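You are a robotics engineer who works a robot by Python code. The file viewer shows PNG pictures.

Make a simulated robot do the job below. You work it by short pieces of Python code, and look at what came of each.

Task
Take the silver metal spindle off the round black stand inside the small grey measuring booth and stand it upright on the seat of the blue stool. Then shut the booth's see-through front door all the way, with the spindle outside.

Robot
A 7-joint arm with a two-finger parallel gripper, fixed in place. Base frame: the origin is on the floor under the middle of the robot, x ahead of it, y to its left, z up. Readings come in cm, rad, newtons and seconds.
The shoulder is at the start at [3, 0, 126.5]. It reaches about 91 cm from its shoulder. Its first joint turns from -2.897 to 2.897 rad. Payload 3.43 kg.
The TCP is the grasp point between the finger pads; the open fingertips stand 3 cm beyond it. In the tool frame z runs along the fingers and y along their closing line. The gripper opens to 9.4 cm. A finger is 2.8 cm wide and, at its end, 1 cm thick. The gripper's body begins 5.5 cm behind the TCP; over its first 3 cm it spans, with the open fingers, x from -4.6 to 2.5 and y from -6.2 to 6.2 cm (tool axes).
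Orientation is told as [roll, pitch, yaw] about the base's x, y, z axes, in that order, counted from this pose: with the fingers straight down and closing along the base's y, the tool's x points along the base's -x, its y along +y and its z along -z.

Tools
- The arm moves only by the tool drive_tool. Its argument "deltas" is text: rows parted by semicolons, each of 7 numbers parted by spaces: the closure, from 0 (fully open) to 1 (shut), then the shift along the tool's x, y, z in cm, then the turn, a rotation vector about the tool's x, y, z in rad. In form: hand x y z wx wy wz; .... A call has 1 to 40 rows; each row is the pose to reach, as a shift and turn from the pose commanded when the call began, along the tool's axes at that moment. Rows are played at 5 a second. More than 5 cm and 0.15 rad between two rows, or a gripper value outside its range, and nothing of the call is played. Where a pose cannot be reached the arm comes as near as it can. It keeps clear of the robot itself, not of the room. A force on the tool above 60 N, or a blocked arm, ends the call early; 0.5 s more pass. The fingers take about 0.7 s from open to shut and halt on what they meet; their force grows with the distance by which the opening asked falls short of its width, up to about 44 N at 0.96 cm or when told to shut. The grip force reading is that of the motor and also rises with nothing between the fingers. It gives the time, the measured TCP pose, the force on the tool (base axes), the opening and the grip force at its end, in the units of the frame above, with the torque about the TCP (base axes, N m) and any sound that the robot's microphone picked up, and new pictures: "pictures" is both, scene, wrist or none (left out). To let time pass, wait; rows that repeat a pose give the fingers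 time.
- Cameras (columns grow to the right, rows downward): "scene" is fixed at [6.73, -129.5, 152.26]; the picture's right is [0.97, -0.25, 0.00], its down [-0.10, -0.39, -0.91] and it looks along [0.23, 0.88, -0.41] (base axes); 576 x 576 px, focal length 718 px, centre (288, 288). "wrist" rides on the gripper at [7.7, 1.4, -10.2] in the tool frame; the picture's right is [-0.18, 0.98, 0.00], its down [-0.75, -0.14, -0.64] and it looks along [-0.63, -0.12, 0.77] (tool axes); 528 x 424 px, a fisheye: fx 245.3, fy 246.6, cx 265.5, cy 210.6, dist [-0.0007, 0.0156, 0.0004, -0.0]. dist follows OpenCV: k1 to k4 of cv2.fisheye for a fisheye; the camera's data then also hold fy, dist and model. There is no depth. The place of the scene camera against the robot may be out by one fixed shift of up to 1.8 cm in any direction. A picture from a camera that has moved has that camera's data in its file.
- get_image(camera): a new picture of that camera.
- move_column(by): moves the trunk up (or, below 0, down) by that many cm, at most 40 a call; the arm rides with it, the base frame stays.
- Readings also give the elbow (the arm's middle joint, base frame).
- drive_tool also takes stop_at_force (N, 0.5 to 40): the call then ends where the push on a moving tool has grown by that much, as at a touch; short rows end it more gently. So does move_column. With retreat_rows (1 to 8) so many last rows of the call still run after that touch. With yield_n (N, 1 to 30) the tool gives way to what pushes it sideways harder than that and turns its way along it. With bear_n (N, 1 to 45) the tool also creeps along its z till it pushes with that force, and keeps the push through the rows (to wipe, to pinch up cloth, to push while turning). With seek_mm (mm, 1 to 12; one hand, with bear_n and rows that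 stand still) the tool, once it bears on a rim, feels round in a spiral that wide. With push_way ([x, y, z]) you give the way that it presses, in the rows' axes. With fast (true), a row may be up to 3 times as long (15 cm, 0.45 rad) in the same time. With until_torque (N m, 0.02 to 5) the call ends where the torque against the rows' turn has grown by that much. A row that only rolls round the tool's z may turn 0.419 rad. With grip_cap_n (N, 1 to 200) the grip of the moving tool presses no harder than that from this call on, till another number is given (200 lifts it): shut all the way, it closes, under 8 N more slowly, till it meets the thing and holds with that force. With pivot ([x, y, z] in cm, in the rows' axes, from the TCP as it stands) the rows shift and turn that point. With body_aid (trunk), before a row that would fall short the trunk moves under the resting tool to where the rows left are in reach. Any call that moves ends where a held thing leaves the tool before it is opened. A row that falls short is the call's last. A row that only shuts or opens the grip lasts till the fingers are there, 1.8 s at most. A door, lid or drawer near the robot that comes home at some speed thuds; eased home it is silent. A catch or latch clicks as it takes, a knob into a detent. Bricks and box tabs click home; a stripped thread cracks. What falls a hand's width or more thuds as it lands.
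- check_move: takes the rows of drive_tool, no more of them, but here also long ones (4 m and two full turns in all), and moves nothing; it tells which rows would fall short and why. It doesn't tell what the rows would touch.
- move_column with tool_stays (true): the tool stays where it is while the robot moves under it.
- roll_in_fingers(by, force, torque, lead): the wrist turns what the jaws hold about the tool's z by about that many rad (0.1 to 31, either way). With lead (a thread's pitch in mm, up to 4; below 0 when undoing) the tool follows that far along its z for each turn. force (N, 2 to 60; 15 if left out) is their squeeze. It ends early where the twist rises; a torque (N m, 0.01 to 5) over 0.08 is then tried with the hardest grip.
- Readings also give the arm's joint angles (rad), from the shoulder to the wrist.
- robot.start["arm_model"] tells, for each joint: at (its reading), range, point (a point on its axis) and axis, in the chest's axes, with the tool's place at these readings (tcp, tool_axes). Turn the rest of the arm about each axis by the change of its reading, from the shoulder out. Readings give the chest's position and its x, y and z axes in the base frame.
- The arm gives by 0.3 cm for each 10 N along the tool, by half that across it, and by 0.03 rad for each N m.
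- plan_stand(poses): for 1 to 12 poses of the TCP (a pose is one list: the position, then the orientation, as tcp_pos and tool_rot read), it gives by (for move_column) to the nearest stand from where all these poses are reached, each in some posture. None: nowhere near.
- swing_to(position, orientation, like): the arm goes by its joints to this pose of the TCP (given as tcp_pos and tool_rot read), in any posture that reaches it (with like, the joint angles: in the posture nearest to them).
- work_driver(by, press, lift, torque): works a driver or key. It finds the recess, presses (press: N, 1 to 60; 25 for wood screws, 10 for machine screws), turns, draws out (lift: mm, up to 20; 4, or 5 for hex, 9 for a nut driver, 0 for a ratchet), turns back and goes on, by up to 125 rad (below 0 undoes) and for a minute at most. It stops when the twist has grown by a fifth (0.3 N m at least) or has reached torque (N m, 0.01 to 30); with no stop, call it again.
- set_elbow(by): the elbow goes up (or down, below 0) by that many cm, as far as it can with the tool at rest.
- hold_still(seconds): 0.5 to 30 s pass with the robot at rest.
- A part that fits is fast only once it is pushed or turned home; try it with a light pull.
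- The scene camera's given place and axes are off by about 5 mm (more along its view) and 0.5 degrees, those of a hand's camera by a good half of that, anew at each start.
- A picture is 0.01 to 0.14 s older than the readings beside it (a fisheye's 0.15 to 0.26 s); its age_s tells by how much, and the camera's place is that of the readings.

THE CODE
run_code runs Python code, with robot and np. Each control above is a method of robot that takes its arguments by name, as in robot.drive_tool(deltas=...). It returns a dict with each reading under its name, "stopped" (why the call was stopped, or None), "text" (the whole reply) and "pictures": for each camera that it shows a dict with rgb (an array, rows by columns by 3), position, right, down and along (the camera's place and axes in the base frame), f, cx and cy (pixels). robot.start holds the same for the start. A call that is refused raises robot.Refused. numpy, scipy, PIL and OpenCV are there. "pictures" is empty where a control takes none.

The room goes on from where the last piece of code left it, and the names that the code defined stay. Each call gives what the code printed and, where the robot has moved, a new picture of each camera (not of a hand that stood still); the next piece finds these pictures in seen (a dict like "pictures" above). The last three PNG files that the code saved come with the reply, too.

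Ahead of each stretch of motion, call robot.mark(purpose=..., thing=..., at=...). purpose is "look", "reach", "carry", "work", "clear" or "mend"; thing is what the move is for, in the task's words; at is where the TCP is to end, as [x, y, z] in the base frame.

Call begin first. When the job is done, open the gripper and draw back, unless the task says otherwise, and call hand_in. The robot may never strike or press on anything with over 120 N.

Request:
begin()

```text
The code runs in /workdir/runs/start0.
t: 0.0
tcp_pos: [52.86, 3.71, 121.29]
tool_rot: [-0.002, -0.001, 0.0]
contact_force: [-0.1, -0.6, 0.6]
wrist_torque: [0.0, 0.0, 0.0]
opening: 9.39
grasp_force: 0.1
joint angles: [-0.016, 0.471, 0.073, 1.684, -0.04, 0.988, 0.103]
elbow: [23.05, 0.77, 157.14]
trunk travel left (down, up): [-27.4, 31.6]
chest position: [0.05, 0.04, 126.4]
chest axes: [[1.0, 0.0004, -0.0002], [-0.0004, 1.0, 0.0], [0.0002, 0.0, 1.0]]
at 0 s; pictures: scene, wrist
```

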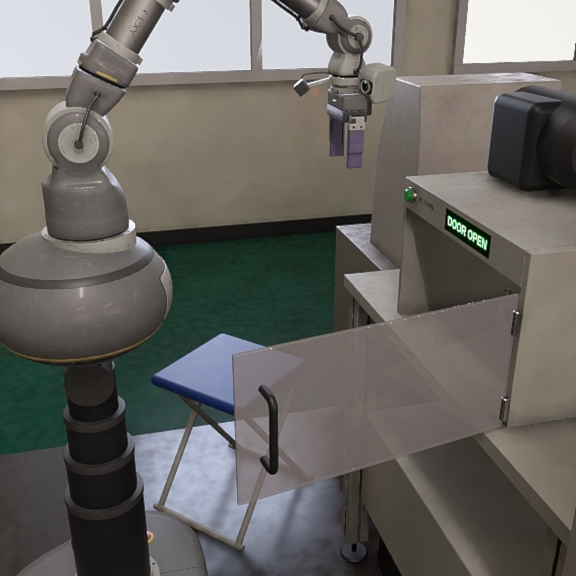

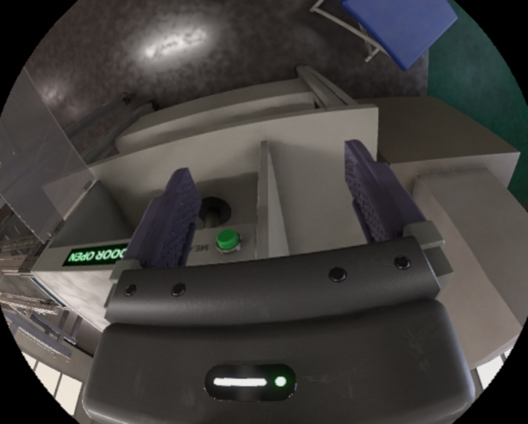

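```python
from PIL import Image
import cv2
s=robot.start
for k,v in s.items():
    if k not in('pictures',): print(k,v)
for c,p in s['pictures'].items():
    print(c,{k:v for k,v in p.items() if k!='rgb'})
    im=Image.fromarray(p['rgb']); im.resize((im.width*2,im.height*2),Image.LANCZOS).save(f'{c}0.png')
```

```text
stopped None
text t: 0.0
tcp_pos: [52.86, 3.71, 121.29]
tool_rot: [-0.002, -0.001, 0.0]
contact_force: [-0.1, -0.6, 0.6]
wrist_torque: [0.0, 0.0, 0.0]
opening: 9.39
grasp_force: 0.1
joint angles: [-0.016, 0.471, 0.073, 1.684, -0.04, 0.988, 0.103]
elbow: [23.05, 0.77, 157.14]
trunk travel left (down, up): [-27.4, 31.6]
chest position: [0.05, 0.04, 126.4]
chest axes: [[1.0, 0.0004, -0.0002], [-0.0004, 1.0, 0.0], [0.0002, 0.0, 1.0]]
t 0.0
tcp_pos [52.86, 3.71, 121.29]
tool_rot [-0.002, -0.001, 0.0]
contact_force [-0.1, -0.6, 0.6]
wrist_torque [0.0, 0.0, 0.0]
opening 9.39
grasp_force 0.1
joint angles [-0.016, 0.471, 0.073, 1.684, -0.04, 0.988, 0.103]
elbow [23.05, 0.77, 157.14]
trunk travel left (down, up) [-27.4, 31.6]
chest position [0.05, 0.04, 126.4]
chest axes [[1.0, 0.0004, -0.0002], [-0.0004, 1.0, 0.0], [0.0002, 0.0, 1.0]]
arm_model {'at': [-0.01623, 0.47194, 0.07313, 1.68337, -0.03979, 0.98768, 0.10297], 'range': [[-2.86234, 2.86234], [-1.46608, 2.05949], [-2.56563, 2.56563], [0.03491, 2.56563], [-2.86234, 2.86234], [-2.00713, 2.00713], [-3.00197, 3.00197]], 'point': [[2.97, 0.0, -16.54], [2.97, 0.0, 0.02], [7.93, 0.08, 9.75], [22.84, 0.59, 30.75], [33.83, 1.58, 27.96], [52.81, 3.55, 15.38], [52.81, 3.55, 8.38]], 'axis': [[0.0002, 0.0, -1.0], [-0.0162, 0.9999, 0.0], [0.4544, 0.0073, 0.8908], [-0.0812, 0.9961, 0.0332], [0.8304, 0.086, -0.5505], [-0.1031, 0.9947, 0.0], [0.0002, 0.0, -1.0]], 'slides': [False, False, False, False, False, False, False], 'tcp':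 [52.81, 3.55, -5.12], 'tool_axes': [[-1.0, -0.0003, -0.0002], [-0.0003, 1.0, 0.0], [0.0002, 0.0, -1.0]]}
scene {'position': array([   6.73, -129.5 ,  152.26]), 'right': array([ 0.9678, -0.2516,  0.    ]), 'down': array([-0.102 , -0.3922, -0.9142]), 'along': array([ 0.2301,  0.8848, -0.4052]), 'f': 718.4, 'cx': 288.0, 'cy': 288.0, 'age_s': 0.041}
wrist {'position': array([ 45.  ,   4.87, 131.47]), 'right': array([ 1.825e-01,  9.832e-01, -1.000e-04]), 'down': array([ 0.7543, -0.14  ,  0.6415]), 'along': array([ 0.6307, -0.1172, -0.7672]), 'f': 245.3, 'cx': 265.5, 'cy': 210.6, 'fy': 246.6, 'dist': array([-0.0007,  0.0156,  0.0004, -0.    ]), 'model': 'fisheye', 'age_s': 0.229}
at 0 s; pictures: scene0.png, wrist0.png
```

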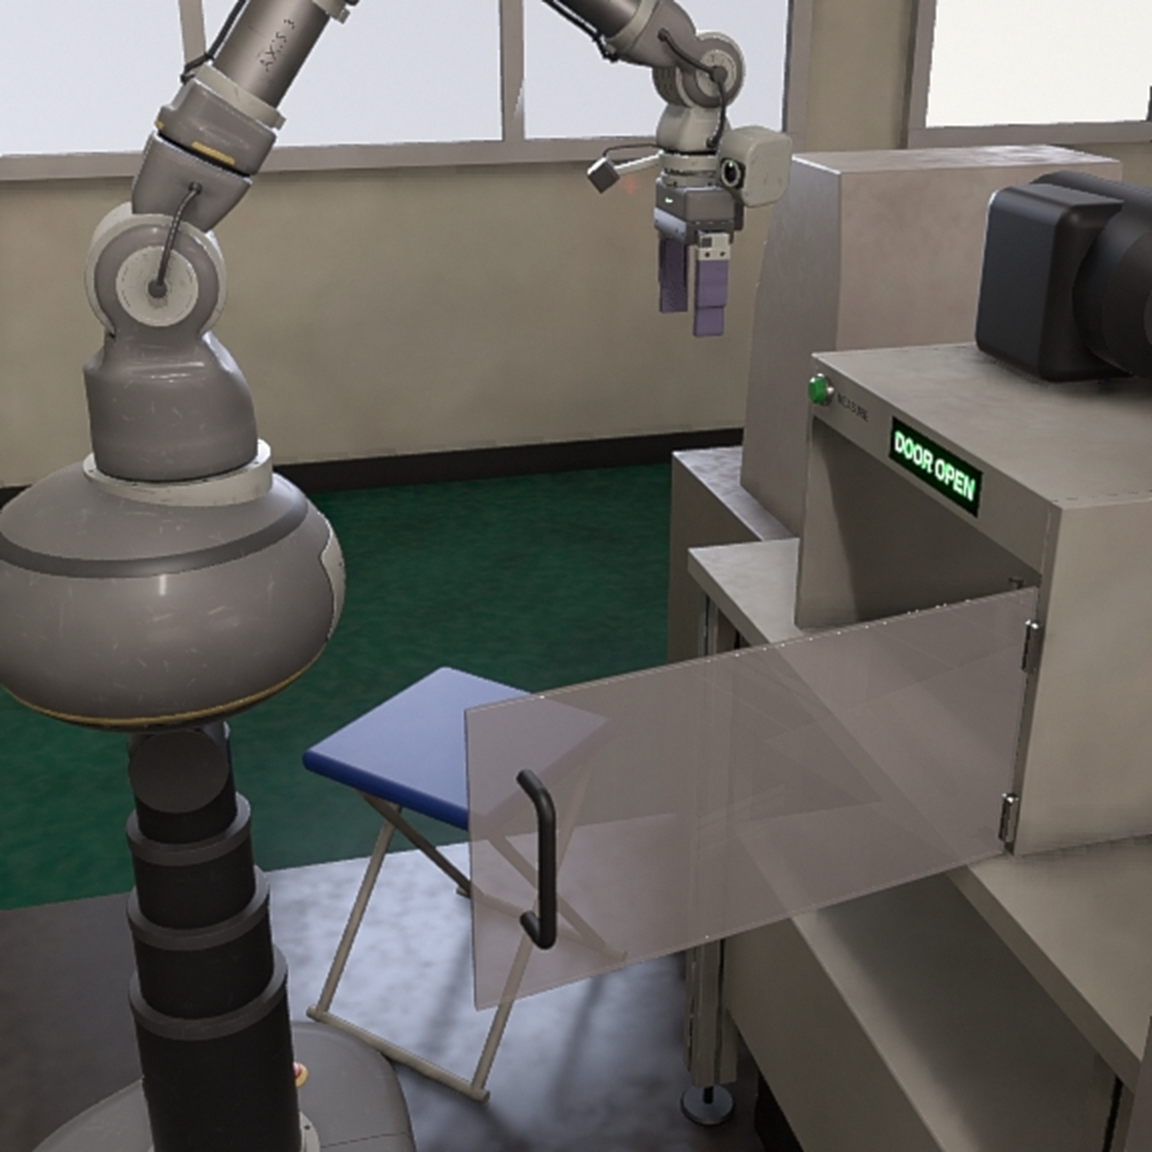

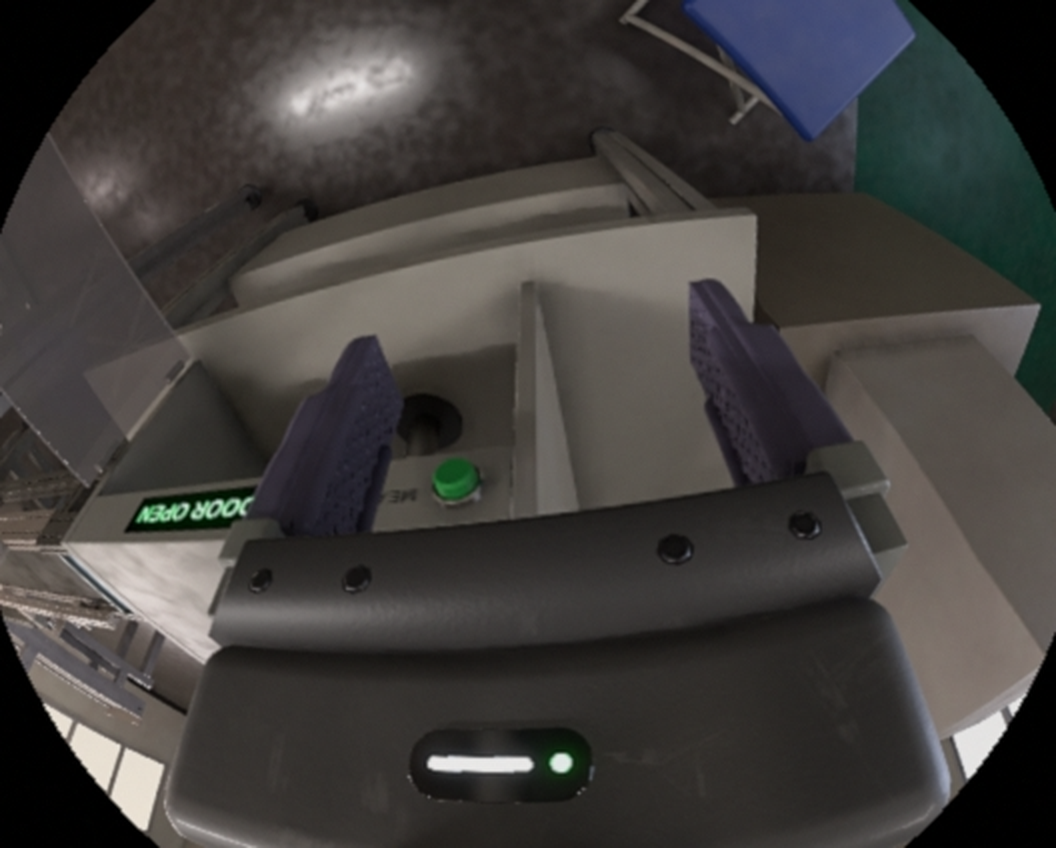

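```python
from scipy.spatial.transform import Rotation as Rot
from PIL import ImageDraw
np.set_printoptions(precision=3,suppress=True)
def ray(p,u,v):
    if p.get('model')=='fisheye':
        x=(u-p['cx'])/p['f']; y=(v-p['cy'])/p['fy']; td=np.hypot(x,y); k=p['dist']; t=td
        for _ in range(30): t=td/(1+k[0]*t**2+k[1]*t**4+k[2]*t**6+k[3]*t**8)
        d=np.array([np.sin(t)*x/td,np.sin(t)*y/td,np.cos(t)])
    else:
        d=np.array([(u-p['cx'])/p['f'],(v-p['cy'])/p['f'],1.])
    d=d[0]*p['right']+d[1]*p['down']+d[2]*p['along']
    return np.array(p['position'],float),d/np.linalg.norm(d)
def proj(p,X):
    X=np.asarray(X,float)-p['position']
    x=X@p['right'];y=X@p['down'];z=X@p['along']
    if p.get('model')=='fisheye':
        r=np.hypot(x,y)+1e-12;t=np.arctan2(r,z);k=p['dist'];td=t*(1+k[0]*t**2+k[1]*t**4+k[2]*t**6+k[3]*t**8)
        return np.stack([p['cx']+p['f']*td*x/r,p['cy']+p['fy']*td*y/r],-1)
    return np.stack([p['cx']+p['f']*x/z,p['cy']+p['f']*y/z],-1)
def tri(*rs):
    A=np.zeros((3,3));b=np.zeros(3)
    for o,d in rs:
        M=np.eye(3)-np.outer(d,d);A+=M;b+=M@o
    X=np.linalg.solve(A,b)
    return X,[round(float(np.linalg.norm(np.cross(X-o,d))),2) for o,d in rs]
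def onplane(r,ax,val):
    o,d=r;return o+d*(val-o[ax])/d[ax]
def crop(p,x0,y0,x1,y1,name,sc=6,gamma=1.0,step=10,pts=None):
    a=p['rgb'][y0:y1,x0:x1].astype(float)/255
    a=(np.clip(a**gamma,0,1)*255).astype(np.uint8)
    im=Image.fromarray(a).resize(((x1-x0)*sc,(y1-y0)*sc),Image.BICUBIC);d=ImageDraw.Draw(im)
    for x in range((x0//step+1)*step,x1,step):
        X=(x-x0+.5)*sc; d.line([X,0,X,8],fill='yellow');d.text((X-8,9),str(x),fill='yellow')
        for y in range((y0//step+1)*step,y1,step):
            Y=(y-y0+.5)*sc; d.rectangle([X-.5,Y-.5,X+.5,Y+.5],fill='yellow')
    for y in range((y0//step+1)*step,y1,step):
        Y=(y-y0+.5)*sc; d.line([0,Y,8,Y],fill='yellow');d.text((10,Y-5),str(y),fill='yellow')
    if pts is not None:
        for q in pts:
            u,v=proj(p,q);X=(u-x0+.5)*sc;Y=(v-y0+.5)*sc;d.ellipse([X-2,Y-2,X+2,Y+2],outline='red')
    im.save(name)
S0=s['pictures']['scene'];W0=s['pictures']['wrist']
crop(S0,330,160,576,450,'a.png',4,.7)
crop(W0,0,90,300,300,'b.png',4,.6)
crop(W0,270,0,528,200,'c.png',4,.6)
for n,a,b in [('button',(816,389),(456,475)),('table corner',(689,549),(756,216)),('booth left bottom outer',(796,625),(535,283)),('booth top right',(1058,507),(66,541)),('booth right bottom',(1013,853),(193,360)),('stool c1',(610,718),(809,138)),('stool c2',(445,667),(914,37)),('stool c3',(304,755),(686,8)),('sign tl',(893,417),(262,530)),('sign tr',(981,475),(126,531)),('sign br',(977,517),(143,498)),('foot',(707,1105),(603,138))]:
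    print(n,tri(ray(S0,a[0]/2-.5,a[1]/2-.5),ray(W0,b[0]/2-.5,b[1]/2-.5)))
```

```text
button (array([ 63.971,  -3.1  , 111.966]), [0.1, 0.1])
table corner (array([61.349, 25.673, 83.384]), [0.05, 0.05])
booth left bottom outer (array([65.563,  1.367, 83.853]), [0.07, 0.07])
booth top right (array([ 65.195, -43.787, 114.552]), [0.01, 0.01])
booth right bottom (array([ 64.981, -44.476,  84.806]), [0.24, 0.24])
stool c1 (array([59.518, 53.825, 44.326]), [0.06, 0.06])
stool c2 (array([38.306, 79.445, 43.033]), [0.33, 0.33])
stool c3 (array([24.828, 30.316, 55.945]), [12.18, 12.18])
sign tl (array([ 65.274, -17.371, 113.537]), [0.31, 0.31])
sign tr (array([ 65.001, -33.351, 113.501]), [0.14, 0.14])
sign br (array([ 64.917, -33.553, 109.92 ]), [0.04, 0.04])
foot (array([64.426, 19.983, -1.96 ]), [0.61, 0.61])
at 0 s; pictures: a.png, b.png, c.png
```

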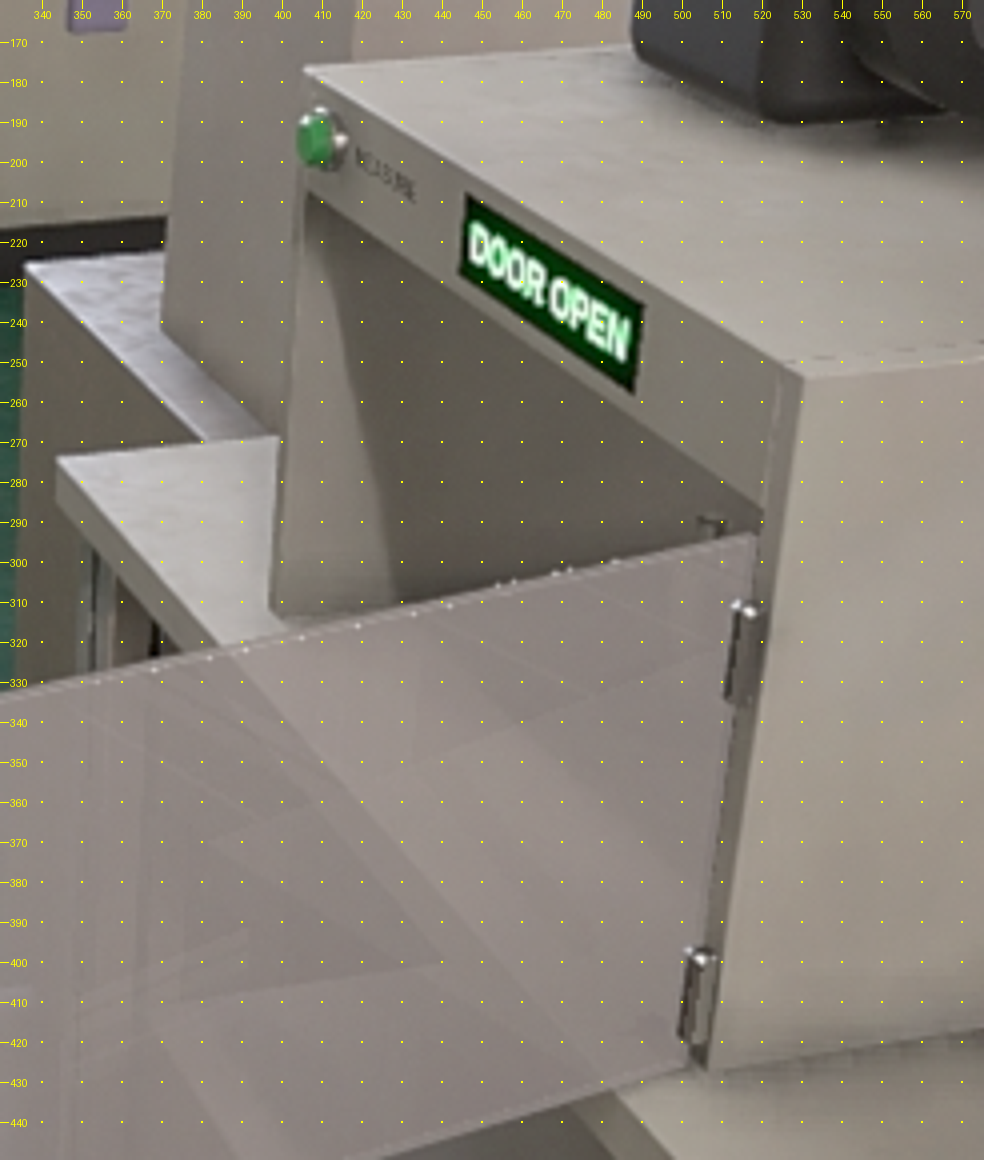

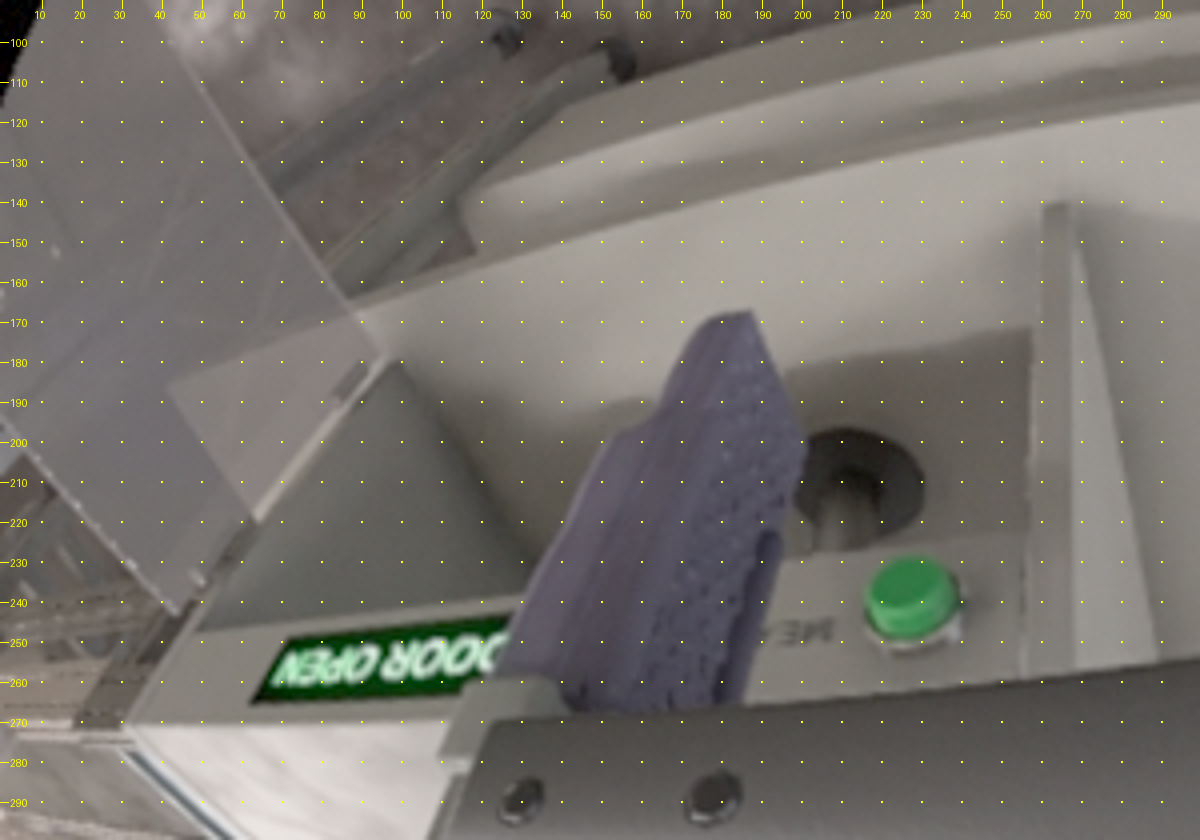

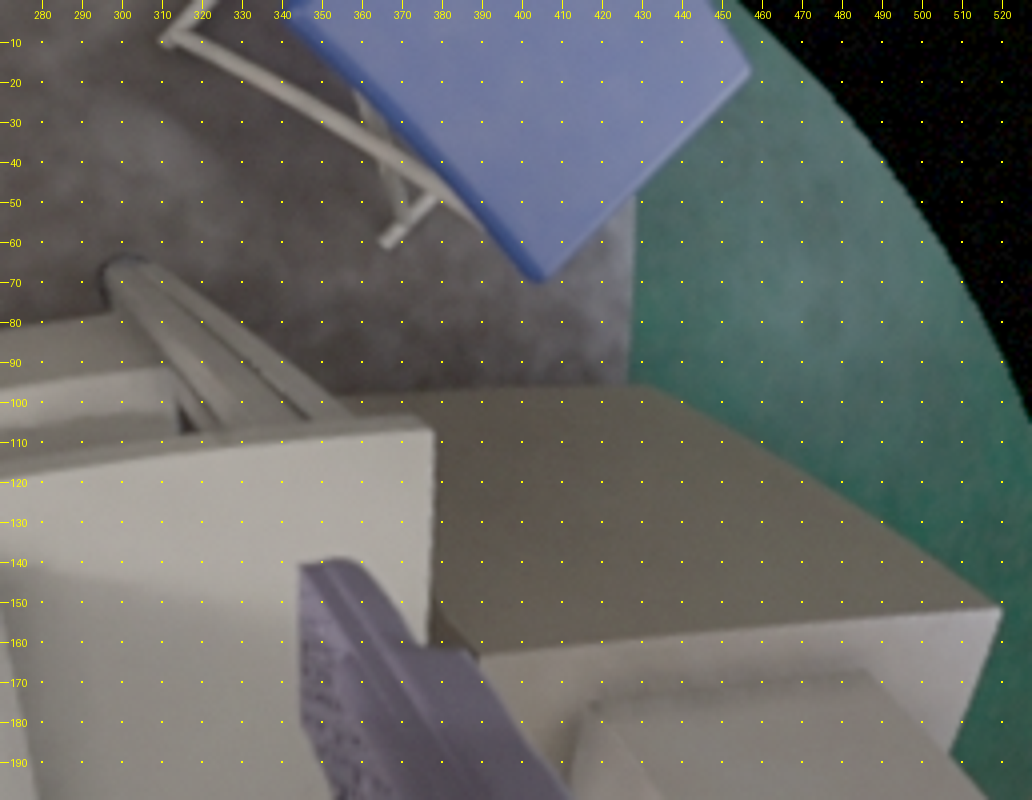

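```python
for z in (84,85,86): print('stand',z,onplane(ray(W0,213,211),2,z), onplane(ray(W0,230.5,212),2,z), onplane(ray(W0,211,196.5),2,z))
for y in (-8,-10,-12,-14): print('spindle top',onplane(ray(S0,507,289),1,y))
print('lintel',onplane(ray(S0,406,207),0,65.2),onplane(ray(S0,520,287),0,65.1))
print('door top hinge',onplane(ray(S0,518,293),0,64.3),'hinges',onplane(ray(S0,516,311),0,64.3),onplane(ray(S0,504,398),0,64.3))
for z in (108,108.5,109): print('door top free',onplane(ray(S0,232.5,355),2,z))
for z in (84.3,85): print('door bot free',onplane(ray(S0,238,504),2,z))
for z in (43,44,45,46):print('stool',[onplane(ray(S0,*q),2,z) for q in [(305,359),(222,333),(152,376)]])
crop(S0,130,310,330,560,'a.png',4,.7)
crop(S0,480,270,540,340,'b.png',12,.6)
crop(S0,280,0,410,180,'c.png',6,.7)
```

```text
stand 84 [ 81.698 -15.647  84.   ] [ 82.85  -11.248  84.   ] [ 77.188 -14.685  84.   ]
stand 85 [ 80.925 -15.215  85.   ] [ 82.053 -10.909  85.   ] [ 76.51  -14.273  85.   ]
stand 86 [ 80.152 -14.783  86.   ] [ 81.256 -10.569  86.   ] [ 75.832 -13.861  86.   ]
spindle top [85.716 -8.    91.105]
spindle top [ 84.416 -10.     92.111]
spindle top [ 83.116 -12.     93.118]
spindle top [ 81.816 -14.     94.125]
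lintel [ 65.2     0.076 108.159] [ 65.1   -43.029 108.822]
door top hinge [ 64.3   -43.928 108.321] hinges [ 64.3   -44.071 105.419] [ 64.3   -44.182  90.167]
door top free [ 19.889 -51.201 108.   ]
door top free [ 19.74  -52.085 108.5  ]
door top free [ 19.592 -52.97  109.   ]
door bot free [ 19.928 -51.115  84.3  ]
door bot free [ 19.792 -51.923  85.   ]
stool [array([60.29 , 55.723, 43.   ]), array([38.577, 79.196, 43.   ]), array([13.996, 57.335, 43.   ])]
stool [array([59.799, 54.028, 44.   ]), array([38.285, 77.286, 44.   ]), array([13.929, 55.625, 44.   ])]
stool [array([59.309, 52.333, 45.   ]), array([37.994, 75.376, 45.   ]), array([13.863, 53.915, 45.   ])]
stool [array([58.819, 50.638, 46.   ]), array([37.702, 73.466, 46.   ]), array([13.796, 52.205, 46.   ])]
at 0 s; pictures: a.png, b.png, c.png
```

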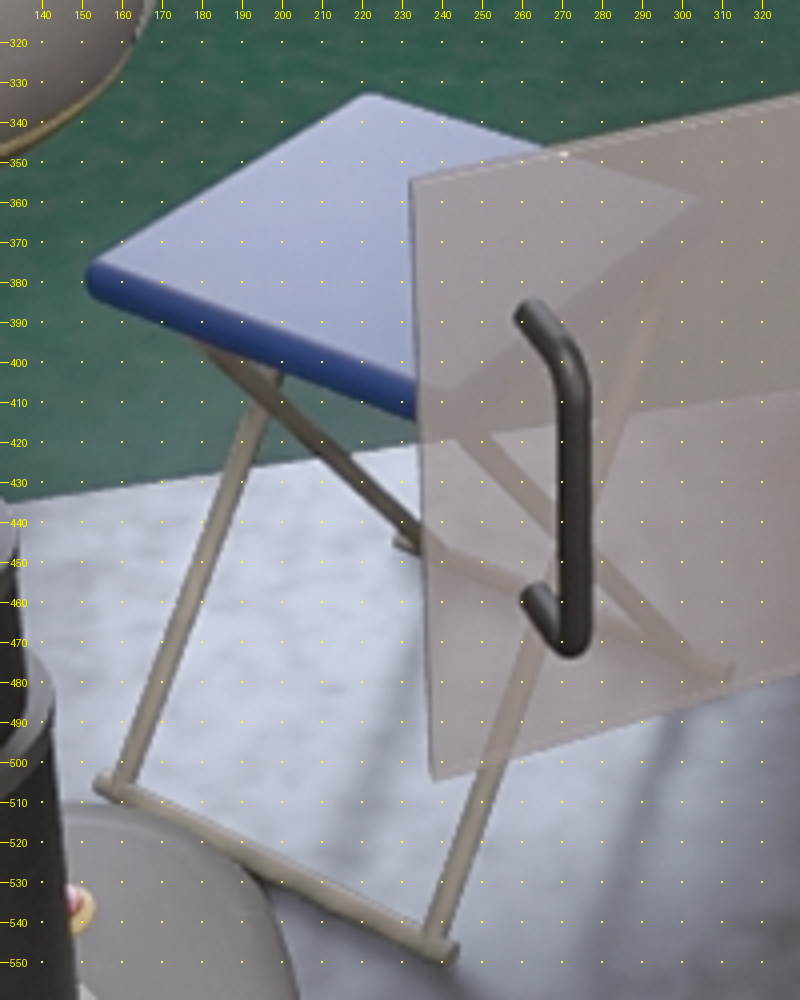

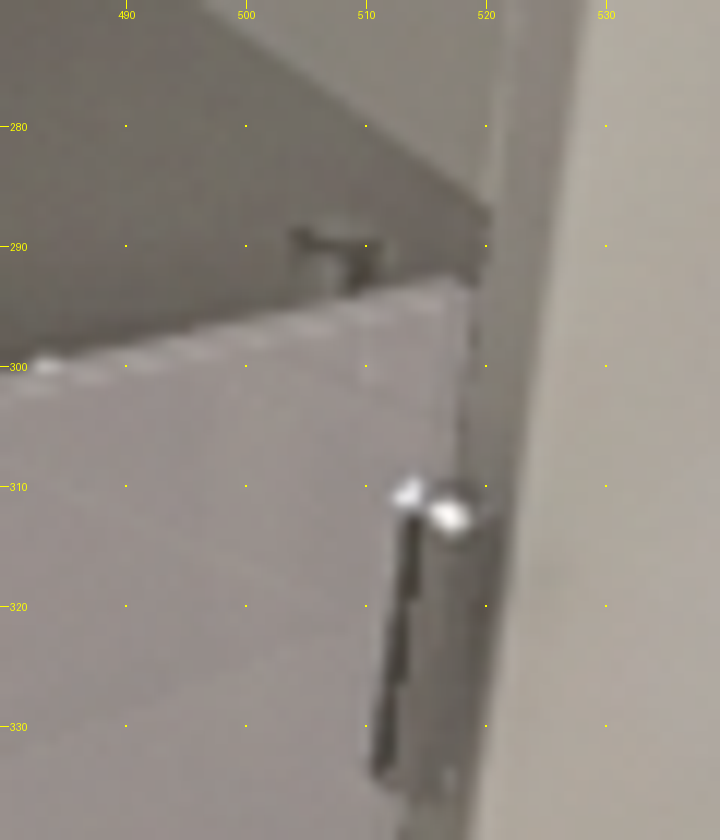

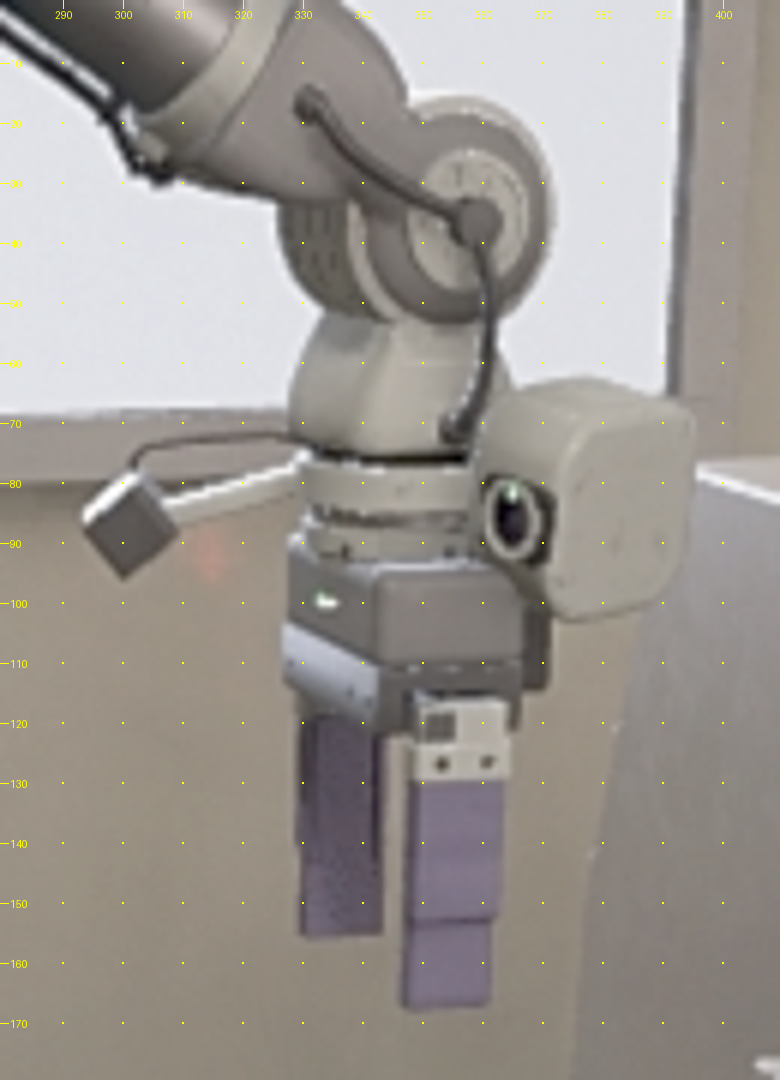

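```python
from scipy.spatial.transform import Slerp
R0=np.diag([-1.,1,-1])
def Rrpy(r): return Rot.from_euler('xyz',r).as_matrix()@R0
def rpy(R): return Rot.from_matrix(R@R0).as_euler('xyz')
def Rat(az,tilt,roll=0): return Rrpy([0,-np.radians(90-tilt),np.radians(az)])@Rot.from_euler('z',roll,degrees=True).as_matrix()
last=s
def cur(): return np.array(last['tcp_pos'],float),Rrpy(last['tool_rot'])
def rows(poses,base=None):
    p0,Rb=base if base is not None else cur()
    out=[]
    for g,p,R in poses:
        d=Rb.T@(np.asarray(p)-p0);w=Rot.from_matrix(Rb.T@R).as_rotvec()
        out.append(' '.join(f'{x:.4f}' for x in [g,*d,*w]))
    return '; '.join(out)
def ease(n): 
    t=np.arange(1,n+1)/n; return t*t*(3-2*t)
def line(p0,Ra,p1,Rb,n,g0,g1=None,e=True):
    g1=g0 if g1 is None else g1
    sl=Slerp([0,1],Rot.from_matrix([Ra,Rb]))
    T=ease(n) if e else np.arange(1,n+1)/n
    return [(g0+(g1-g0)*t,np.asarray(p0)*(1-t)+np.asarray(p1)*t,sl(min(t,1)).as_matrix()) for t in T]
def steps(poses,base=None):
    p,R=base if base is not None else cur();m=[0,0]
    for g,q,Q in poses:
        m=[max(m[0],np.linalg.norm(q-p)),max(m[1],Rot.from_matrix(R.T@Q).magnitude())];p,R=q,Q
    return np.array(m)
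def drive(poses,base=None,**kw):
    global last
    last=robot.drive_tool(deltas=rows(poses,base),**kw);print(last['text']);return last
AM=s['arm_model']
def fk(q,chest):
    R=np.eye(3);t=np.zeros(3);pts=[];Rs=[]
    for i in range(7):
        a=np.array(AM['axis'][i]);p=np.array(AM['point'][i])
        pts.append(R@p+t+chest)
        Ri=Rot.from_rotvec(a/np.linalg.norm(a)*(q[i]-AM['at'][i])).as_matrix()
        t=t+R@(p-Ri@p);R=R@Ri;Rs.append(R)
    return np.array(pts),R@np.array(AM['tcp'])+t+chest,R@np.array(AM['tool_axes']).T,Rs
p0,Ra=cur()
P1=line(p0,Ra,[54,-9.9,121.3],Rat(-11,23),14,0)
print(steps(P1));print(robot.check_move(deltas=rows(P1))['text'])
print(robot.plan_stand(poses=[[81,-15,91.5,*rpy(Rat(-11,23))],[37,54,51,*rpy(Rat(58,23))],[54,-10,97,*rpy(Rat(-11,23))]]))
print(proj(S0,[[52.86,3.71,121.29],[52.86,3.71-5.2,118.29],[52.86,3.71+5.2,118.29],[45,4.87,131.47],[52.86,3.6,141.8]]))
for q in [(293,86),(300,96),(302,77),(395,69),(393,96),(376,103),(377,62),(371,114)]:
    print(q,[onplane(ray(S0,*q),1,y)-p0 for y in (3.7,-1)])
```

```text
[1.453 0.126]
every row is in reach
{'stopped': None, 'text': 'by: -20.0', 'by': -20.0, 'pictures': {}}
[[344.691 142.12 ]
 [352.914 163.491]
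 [336.045 151.338]
 [305.048  89.574]
 [348.435  31.535]]
(293, 86) [array([-10.526,  -0.01 ,  11.105]), array([-11.782,  -4.71 ,  11.806])]
(300, 96) [array([-9.157, -0.01 ,  9.225]), array([-10.462,  -4.71 ,   9.992])]
(302, 77) [array([-8.795, -0.01 , 12.673]), array([-10.112,  -4.71 ,  13.318])]
(395, 69) [array([ 9.71 , -0.01 , 13.542]), array([ 7.74 , -4.71 , 14.157])]
(393, 96) [array([ 9.621, -0.01 ,  8.482]), array([ 7.653, -4.71 ,  9.275])]
(376, 103) [array([ 6.163, -0.01 ,  7.289]), array([ 4.318, -4.71 ,  8.125])]
(377, 62) [array([ 5.961, -0.01 , 14.937]), array([ 4.123, -4.71 , 15.502])]
(371, 114) [array([ 5.235, -0.01 ,  5.222]), array([ 3.422, -4.71 ,  6.131])]
at 0 s; pictures: scene, wrist
```

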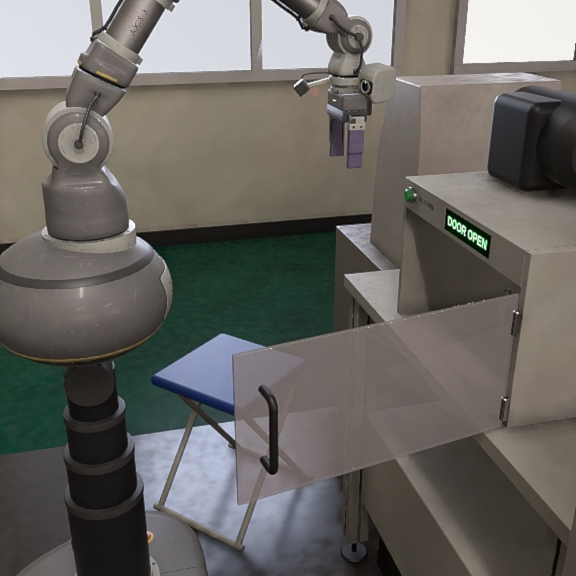

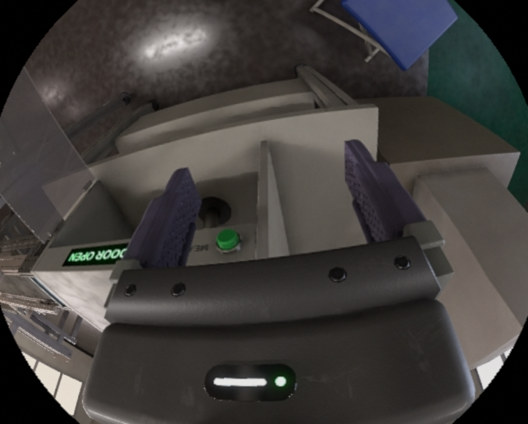

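```python
robot.mark(purpose='reach',thing='silver metal spindle',at=[54,-9.9,97.3])
r1=drive(P1,pictures='both')
if r1['stopped'] is None and np.linalg.norm(np.array(r1['tcp_pos'])-[54,-9.9,121.3])<1:
    last=robot.move_column(by=-24);print(last['text'])
Image.fromarray(r1['pictures']['scene']['rgb']).resize((1152,1152),Image.LANCZOS).save('a.png')
Image.fromarray(r1['pictures']['wrist']['rgb']).resize((1056,848),Image.LANCZOS).save('b.png')
```

```text
t: 3.4
tcp_pos: [53.83, -9.85, 121.36]
tool_rot: [0.005, -1.169, -0.198]
contact_force: [-0.7, 0.1, -0.1]
wrist_torque: [-0.03, 0.0, 0.0]
opening: 9.39
grasp_force: 0.0
joint angles: [-0.159, 0.401, -0.398, 2.379, -0.108, -0.789, 0.211]
elbow: [20.5, 1.2, 158.55]
joints allow a turn about the tool's z of: [5.236, -5.236]
trunk travel left (down, up): [-27.4, 31.6]
chest position: [0.04, 0.03, 126.4]
chest axes: [[1.0, 0.0, -0.0002], [0.0, 1.0, 0.0001], [0.0002, -0.0001, 1.0]]
t: 6.7
tcp_pos: [53.89, -10.05, 97.37]
tool_rot: [0.005, -1.17, -0.198]
contact_force: [0.0, 0.1, 0.2]
wrist_torque: [0.03, -0.03, 0.01]
opening: 9.39
grasp_force: 0.1
joint angles: [-0.171, 0.401, -0.41, 2.379, -0.112, -0.789, 0.218]
elbow: [20.47, 1.45, 134.59]
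trunk travel left (down, up): [-3.4, 55.6]
chest position: [0.0, -0.03, 102.5]
chest axes: [[1.0, 0.0, -0.0001], [0.0, 1.0, 0.0], [0.0001, 0.0, 1.0]]
at 7 s; pictures: scene, wrist, a.png, b.png
```

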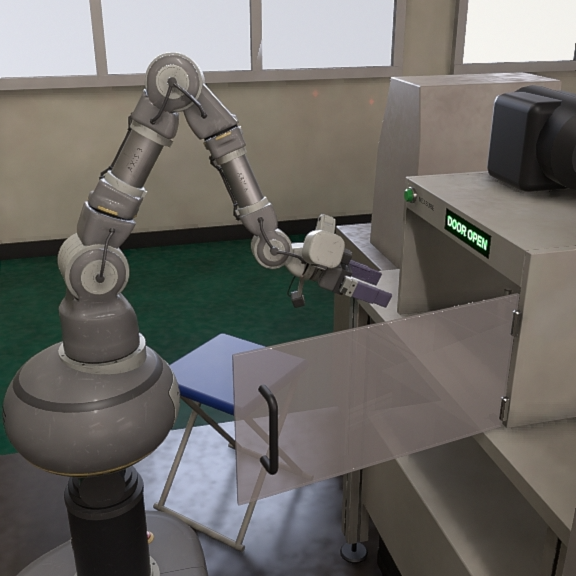

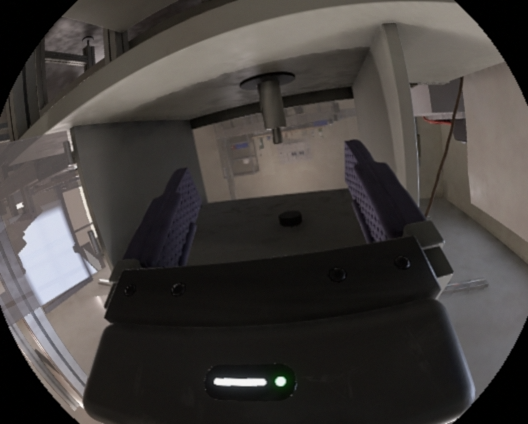

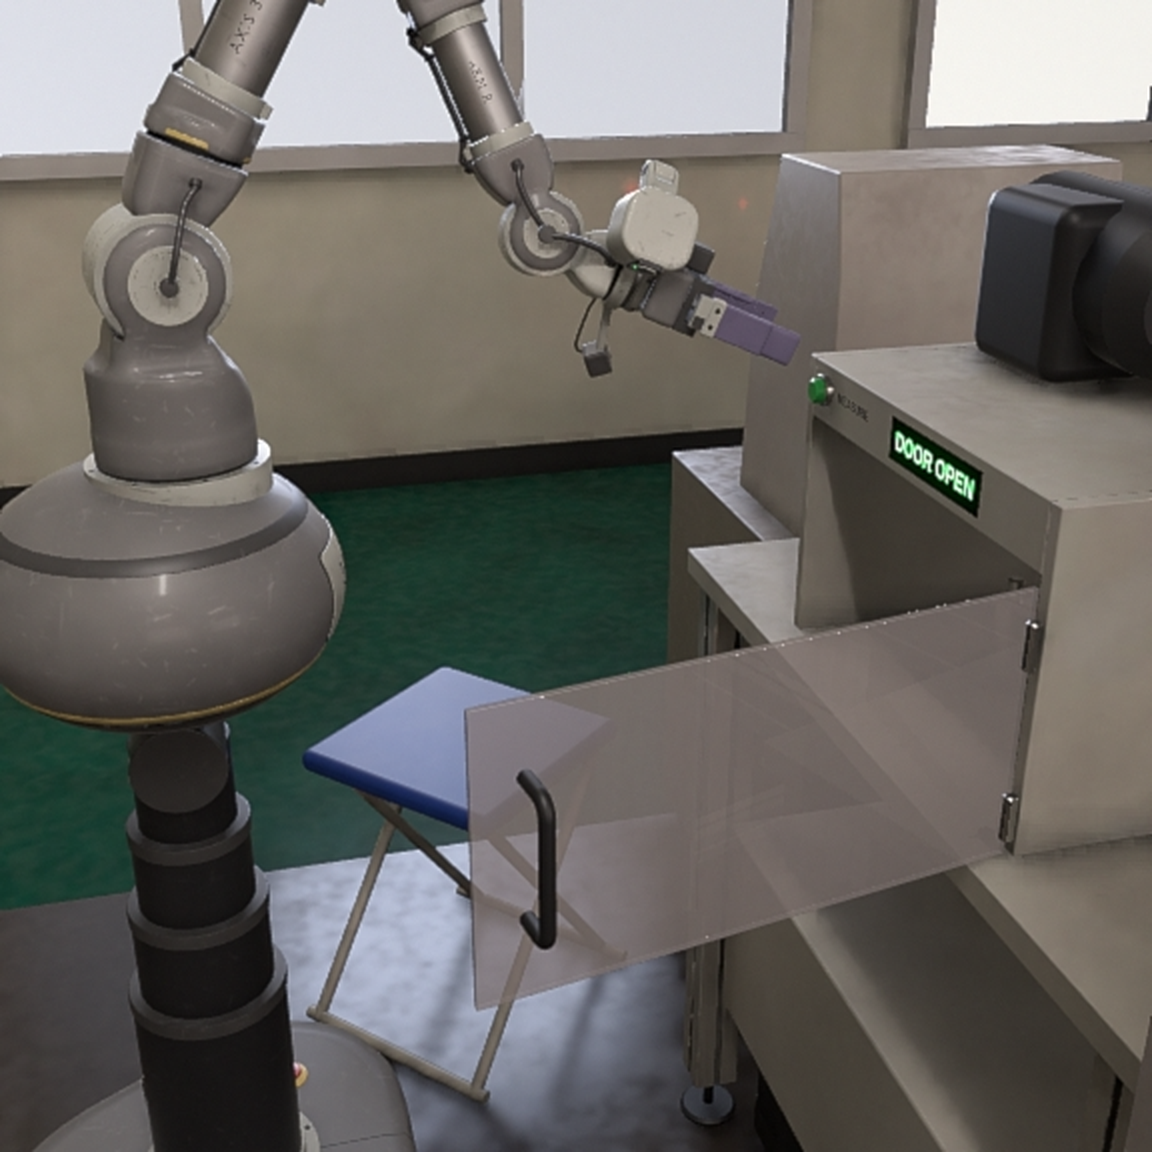

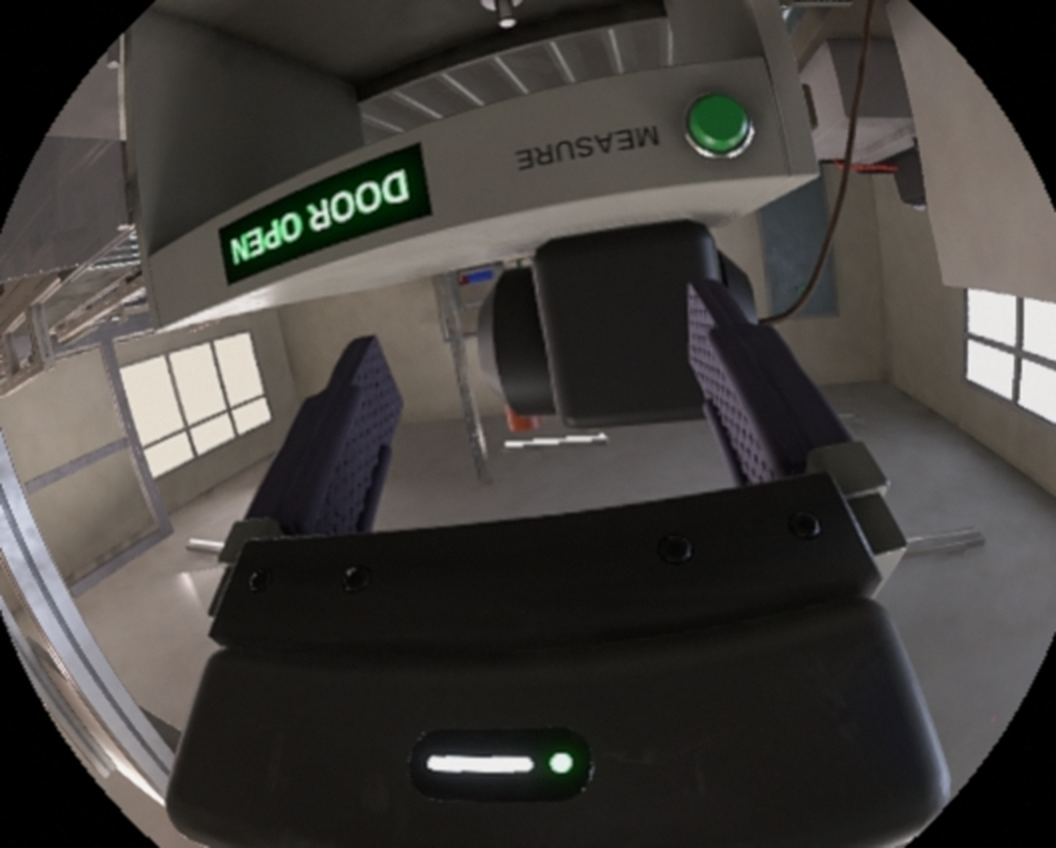

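```python
S1=r1['pictures']['scene'];W1=r1['pictures']['wrist'];S2=seen['scene'];W2=seen['wrist']
crop(W2,220,55,320,155,'a.png',10,.6)
crop(S1,240,60,410,200,'b.png',6,.8)
crop(S2,240,190,410,330,'c.png',6,.8)
print(W2['position'])
```

```text
[42.04 -6.35 94.31]
at 7 s; pictures: a.png, b.png, c.png
```

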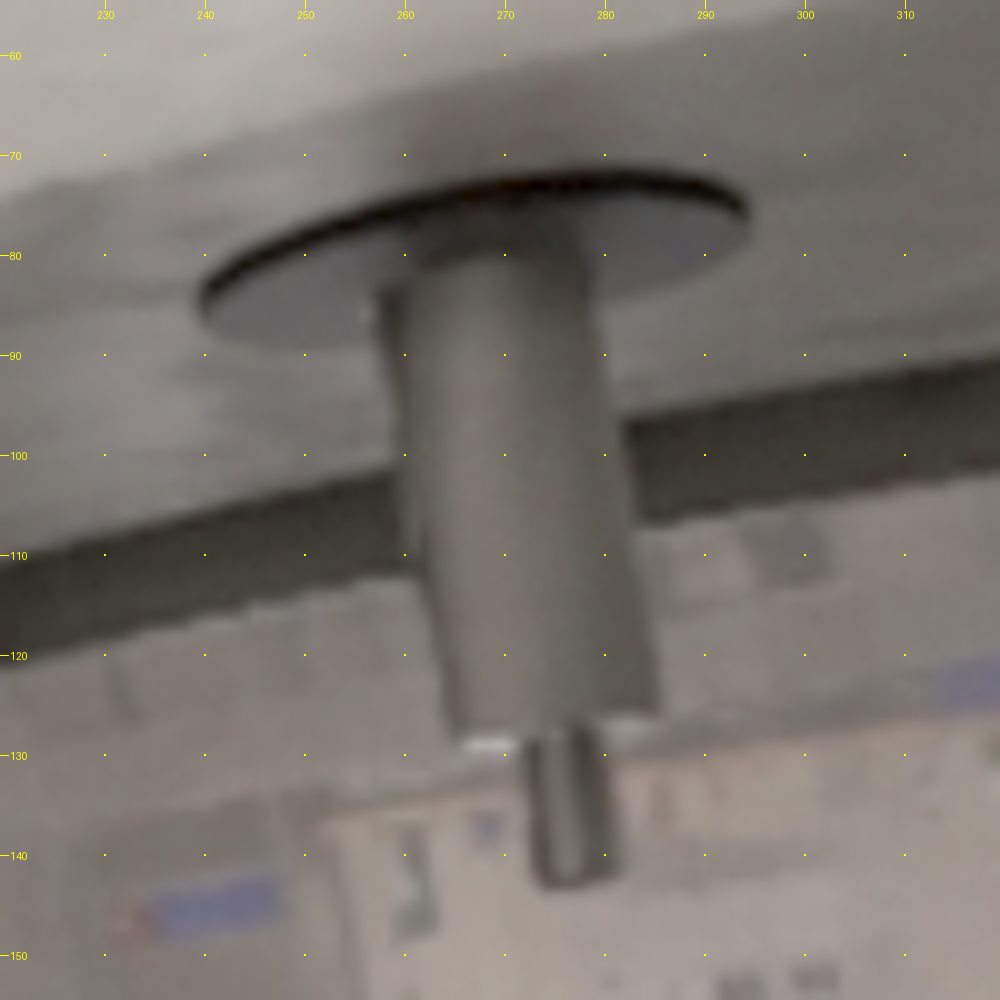

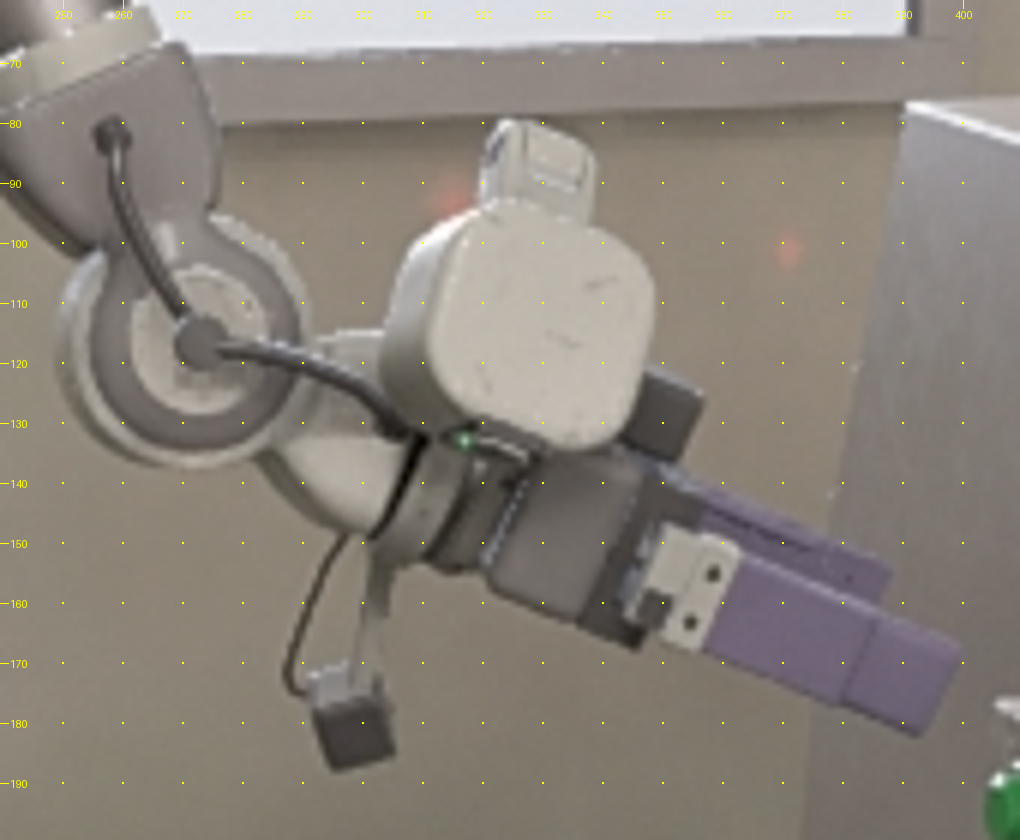

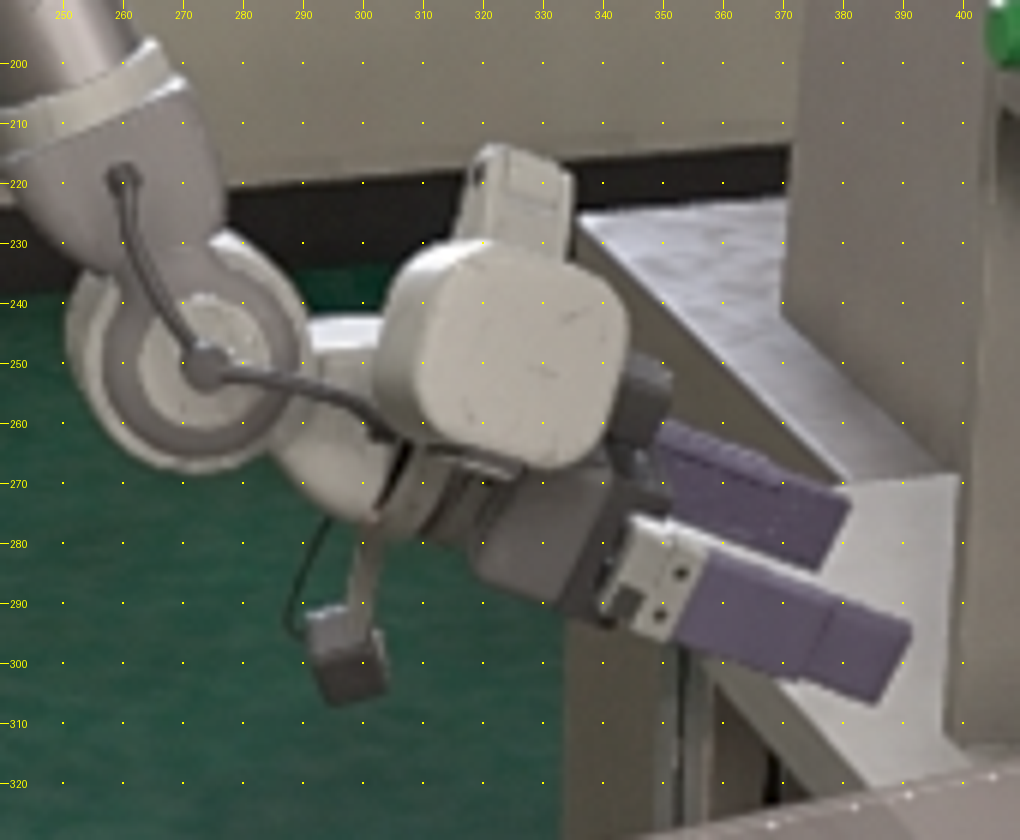

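```python
print('spindle top',tri(ray(W2,277.4,142.6),ray(W1,253,10.5),ray(S0,507.3,289.6)))
print('spindle top',tri(ray(W2,277.4,142.6),ray(W1,253,10.5)))
print('stand centre',tri(ray(W2,267.3,82.3),ray(W0,213,212)))
print('button',tri(ray(W1,358,60),ray(W0,227.5,236)))
print('wall foot',tri(ray(W2,397,25),ray(W0,267,141)))
print('lintel left',tri(ray(W1,381,28.5),ray(W0,256.5,222.5)))
print('top right',tri(ray(W1,78.5,163.5),ray(W0,32,270.5)))
for x in (80.5,81.3):
  for n,q in dict(top=(277.4,142.6),shL=(264.6,129),shR=(285.8,125.8),bL=(256.6,84),bR=(278.5,80.5),stL=(239.3,86),stR=(294.5,77)).items(): print(n,onplane(ray(W2,*q),0,x))
T=[(np.array(r['tcp_pos']),Rrpy(r['tool_rot'])) for r in (s,r1,last)]
def tray(i,p,u,v,off=np.zeros(3)):
    o,d=ray(p,u,v);return T[i][1].T@(o+off-T[i][0]),T[i][1].T@d
print('near fingertip upper',tri(tray(0,S0,360.8,167),tray(1,S1,399.5,167.3),tray(2,S2,391.3,294.5)))
print('near fingertip lower',tri(tray(0,S0,347.3,167.8),tray(1,S1,392.5,182.3),tray(2,S2,385.3,306.8)))
print('bulge2 rear top',tri(tray(1,S1,327,80),tray(2,S2,324,214.5)))
print('bulge2 front top',tri(tray(1,S1,338.5,85.5),tray(2,S2,335,219.5)))
print('bulge1 scratch',tri(tray(1,S1,339,107),tray(2,S2,335,242)))
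print('cam low',tri(tray(1,S1,295,188),tray(2,S2,294.5,307),tray(0,S0,293,86)))
crop(W1,200,0,420,110,'a.png',5,.7)
crop(W2,300,0,528,240,'b.png',4,.7)
```

```text
spindle top (array([ 81.229, -15.186,  95.045]), [0.22, 0.29, 0.45])
spindle top (array([ 81.524, -15.183,  95.213]), [0.08, 0.08])
stand centre (array([ 81.047, -15.049,  85.224]), [0.16, 0.16])
button (array([ 63.663,  -3.044, 112.369]), [0.12, 0.12])
wall foot (array([65.035,  1.594, 85.037]), [0.17, 0.17])
lintel left (array([ 65.127,  -0.037, 109.08 ]), [0.05, 0.05])
top right (array([ 65.086, -43.515, 114.776]), [0.04, 0.04])
top [ 80.5   -14.875  95.189]
shL [ 80.5   -16.557  92.693]
shR [ 80.5   -13.092  92.772]
bL [ 80.5   -16.535  85.185]
bR [ 80.5   -12.962  85.404]
stL [ 80.5   -19.453  84.799]
stR [ 80.5   -10.396  85.343]
top [ 81.3   -15.053  95.207]
shL [ 81.3   -16.77   92.659]
shR [ 81.3   -13.232  92.74 ]
bL [ 81.3   -16.746  84.995]
bR [ 81.3   -13.099  85.219]
stL [ 81.3   -19.726  84.601]
stR [ 81.3   -10.48   85.157]
near fingertip upper (array([-1.118, -6.434,  3.198]), [0.25, 0.06, 0.2])
near fingertip lower (array([ 1.623, -6.481,  3.218]), [0.21, 0.09, 0.17])
bulge2 rear top (array([ -9.076,  -0.413, -13.538]), [0.06, 0.06])
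bulge2 front top (array([ -9.047,  -0.819, -11.374]), [0.03, 0.03])
bulge1 scratch (array([ -6.218,  -4.853, -10.581]), [0.07, 0.07])
cam low (array([ 10.507,   0.047, -11.065]), [0.1, 0.07, 0.04])
at 7 s; pictures: a.png, b.png
```

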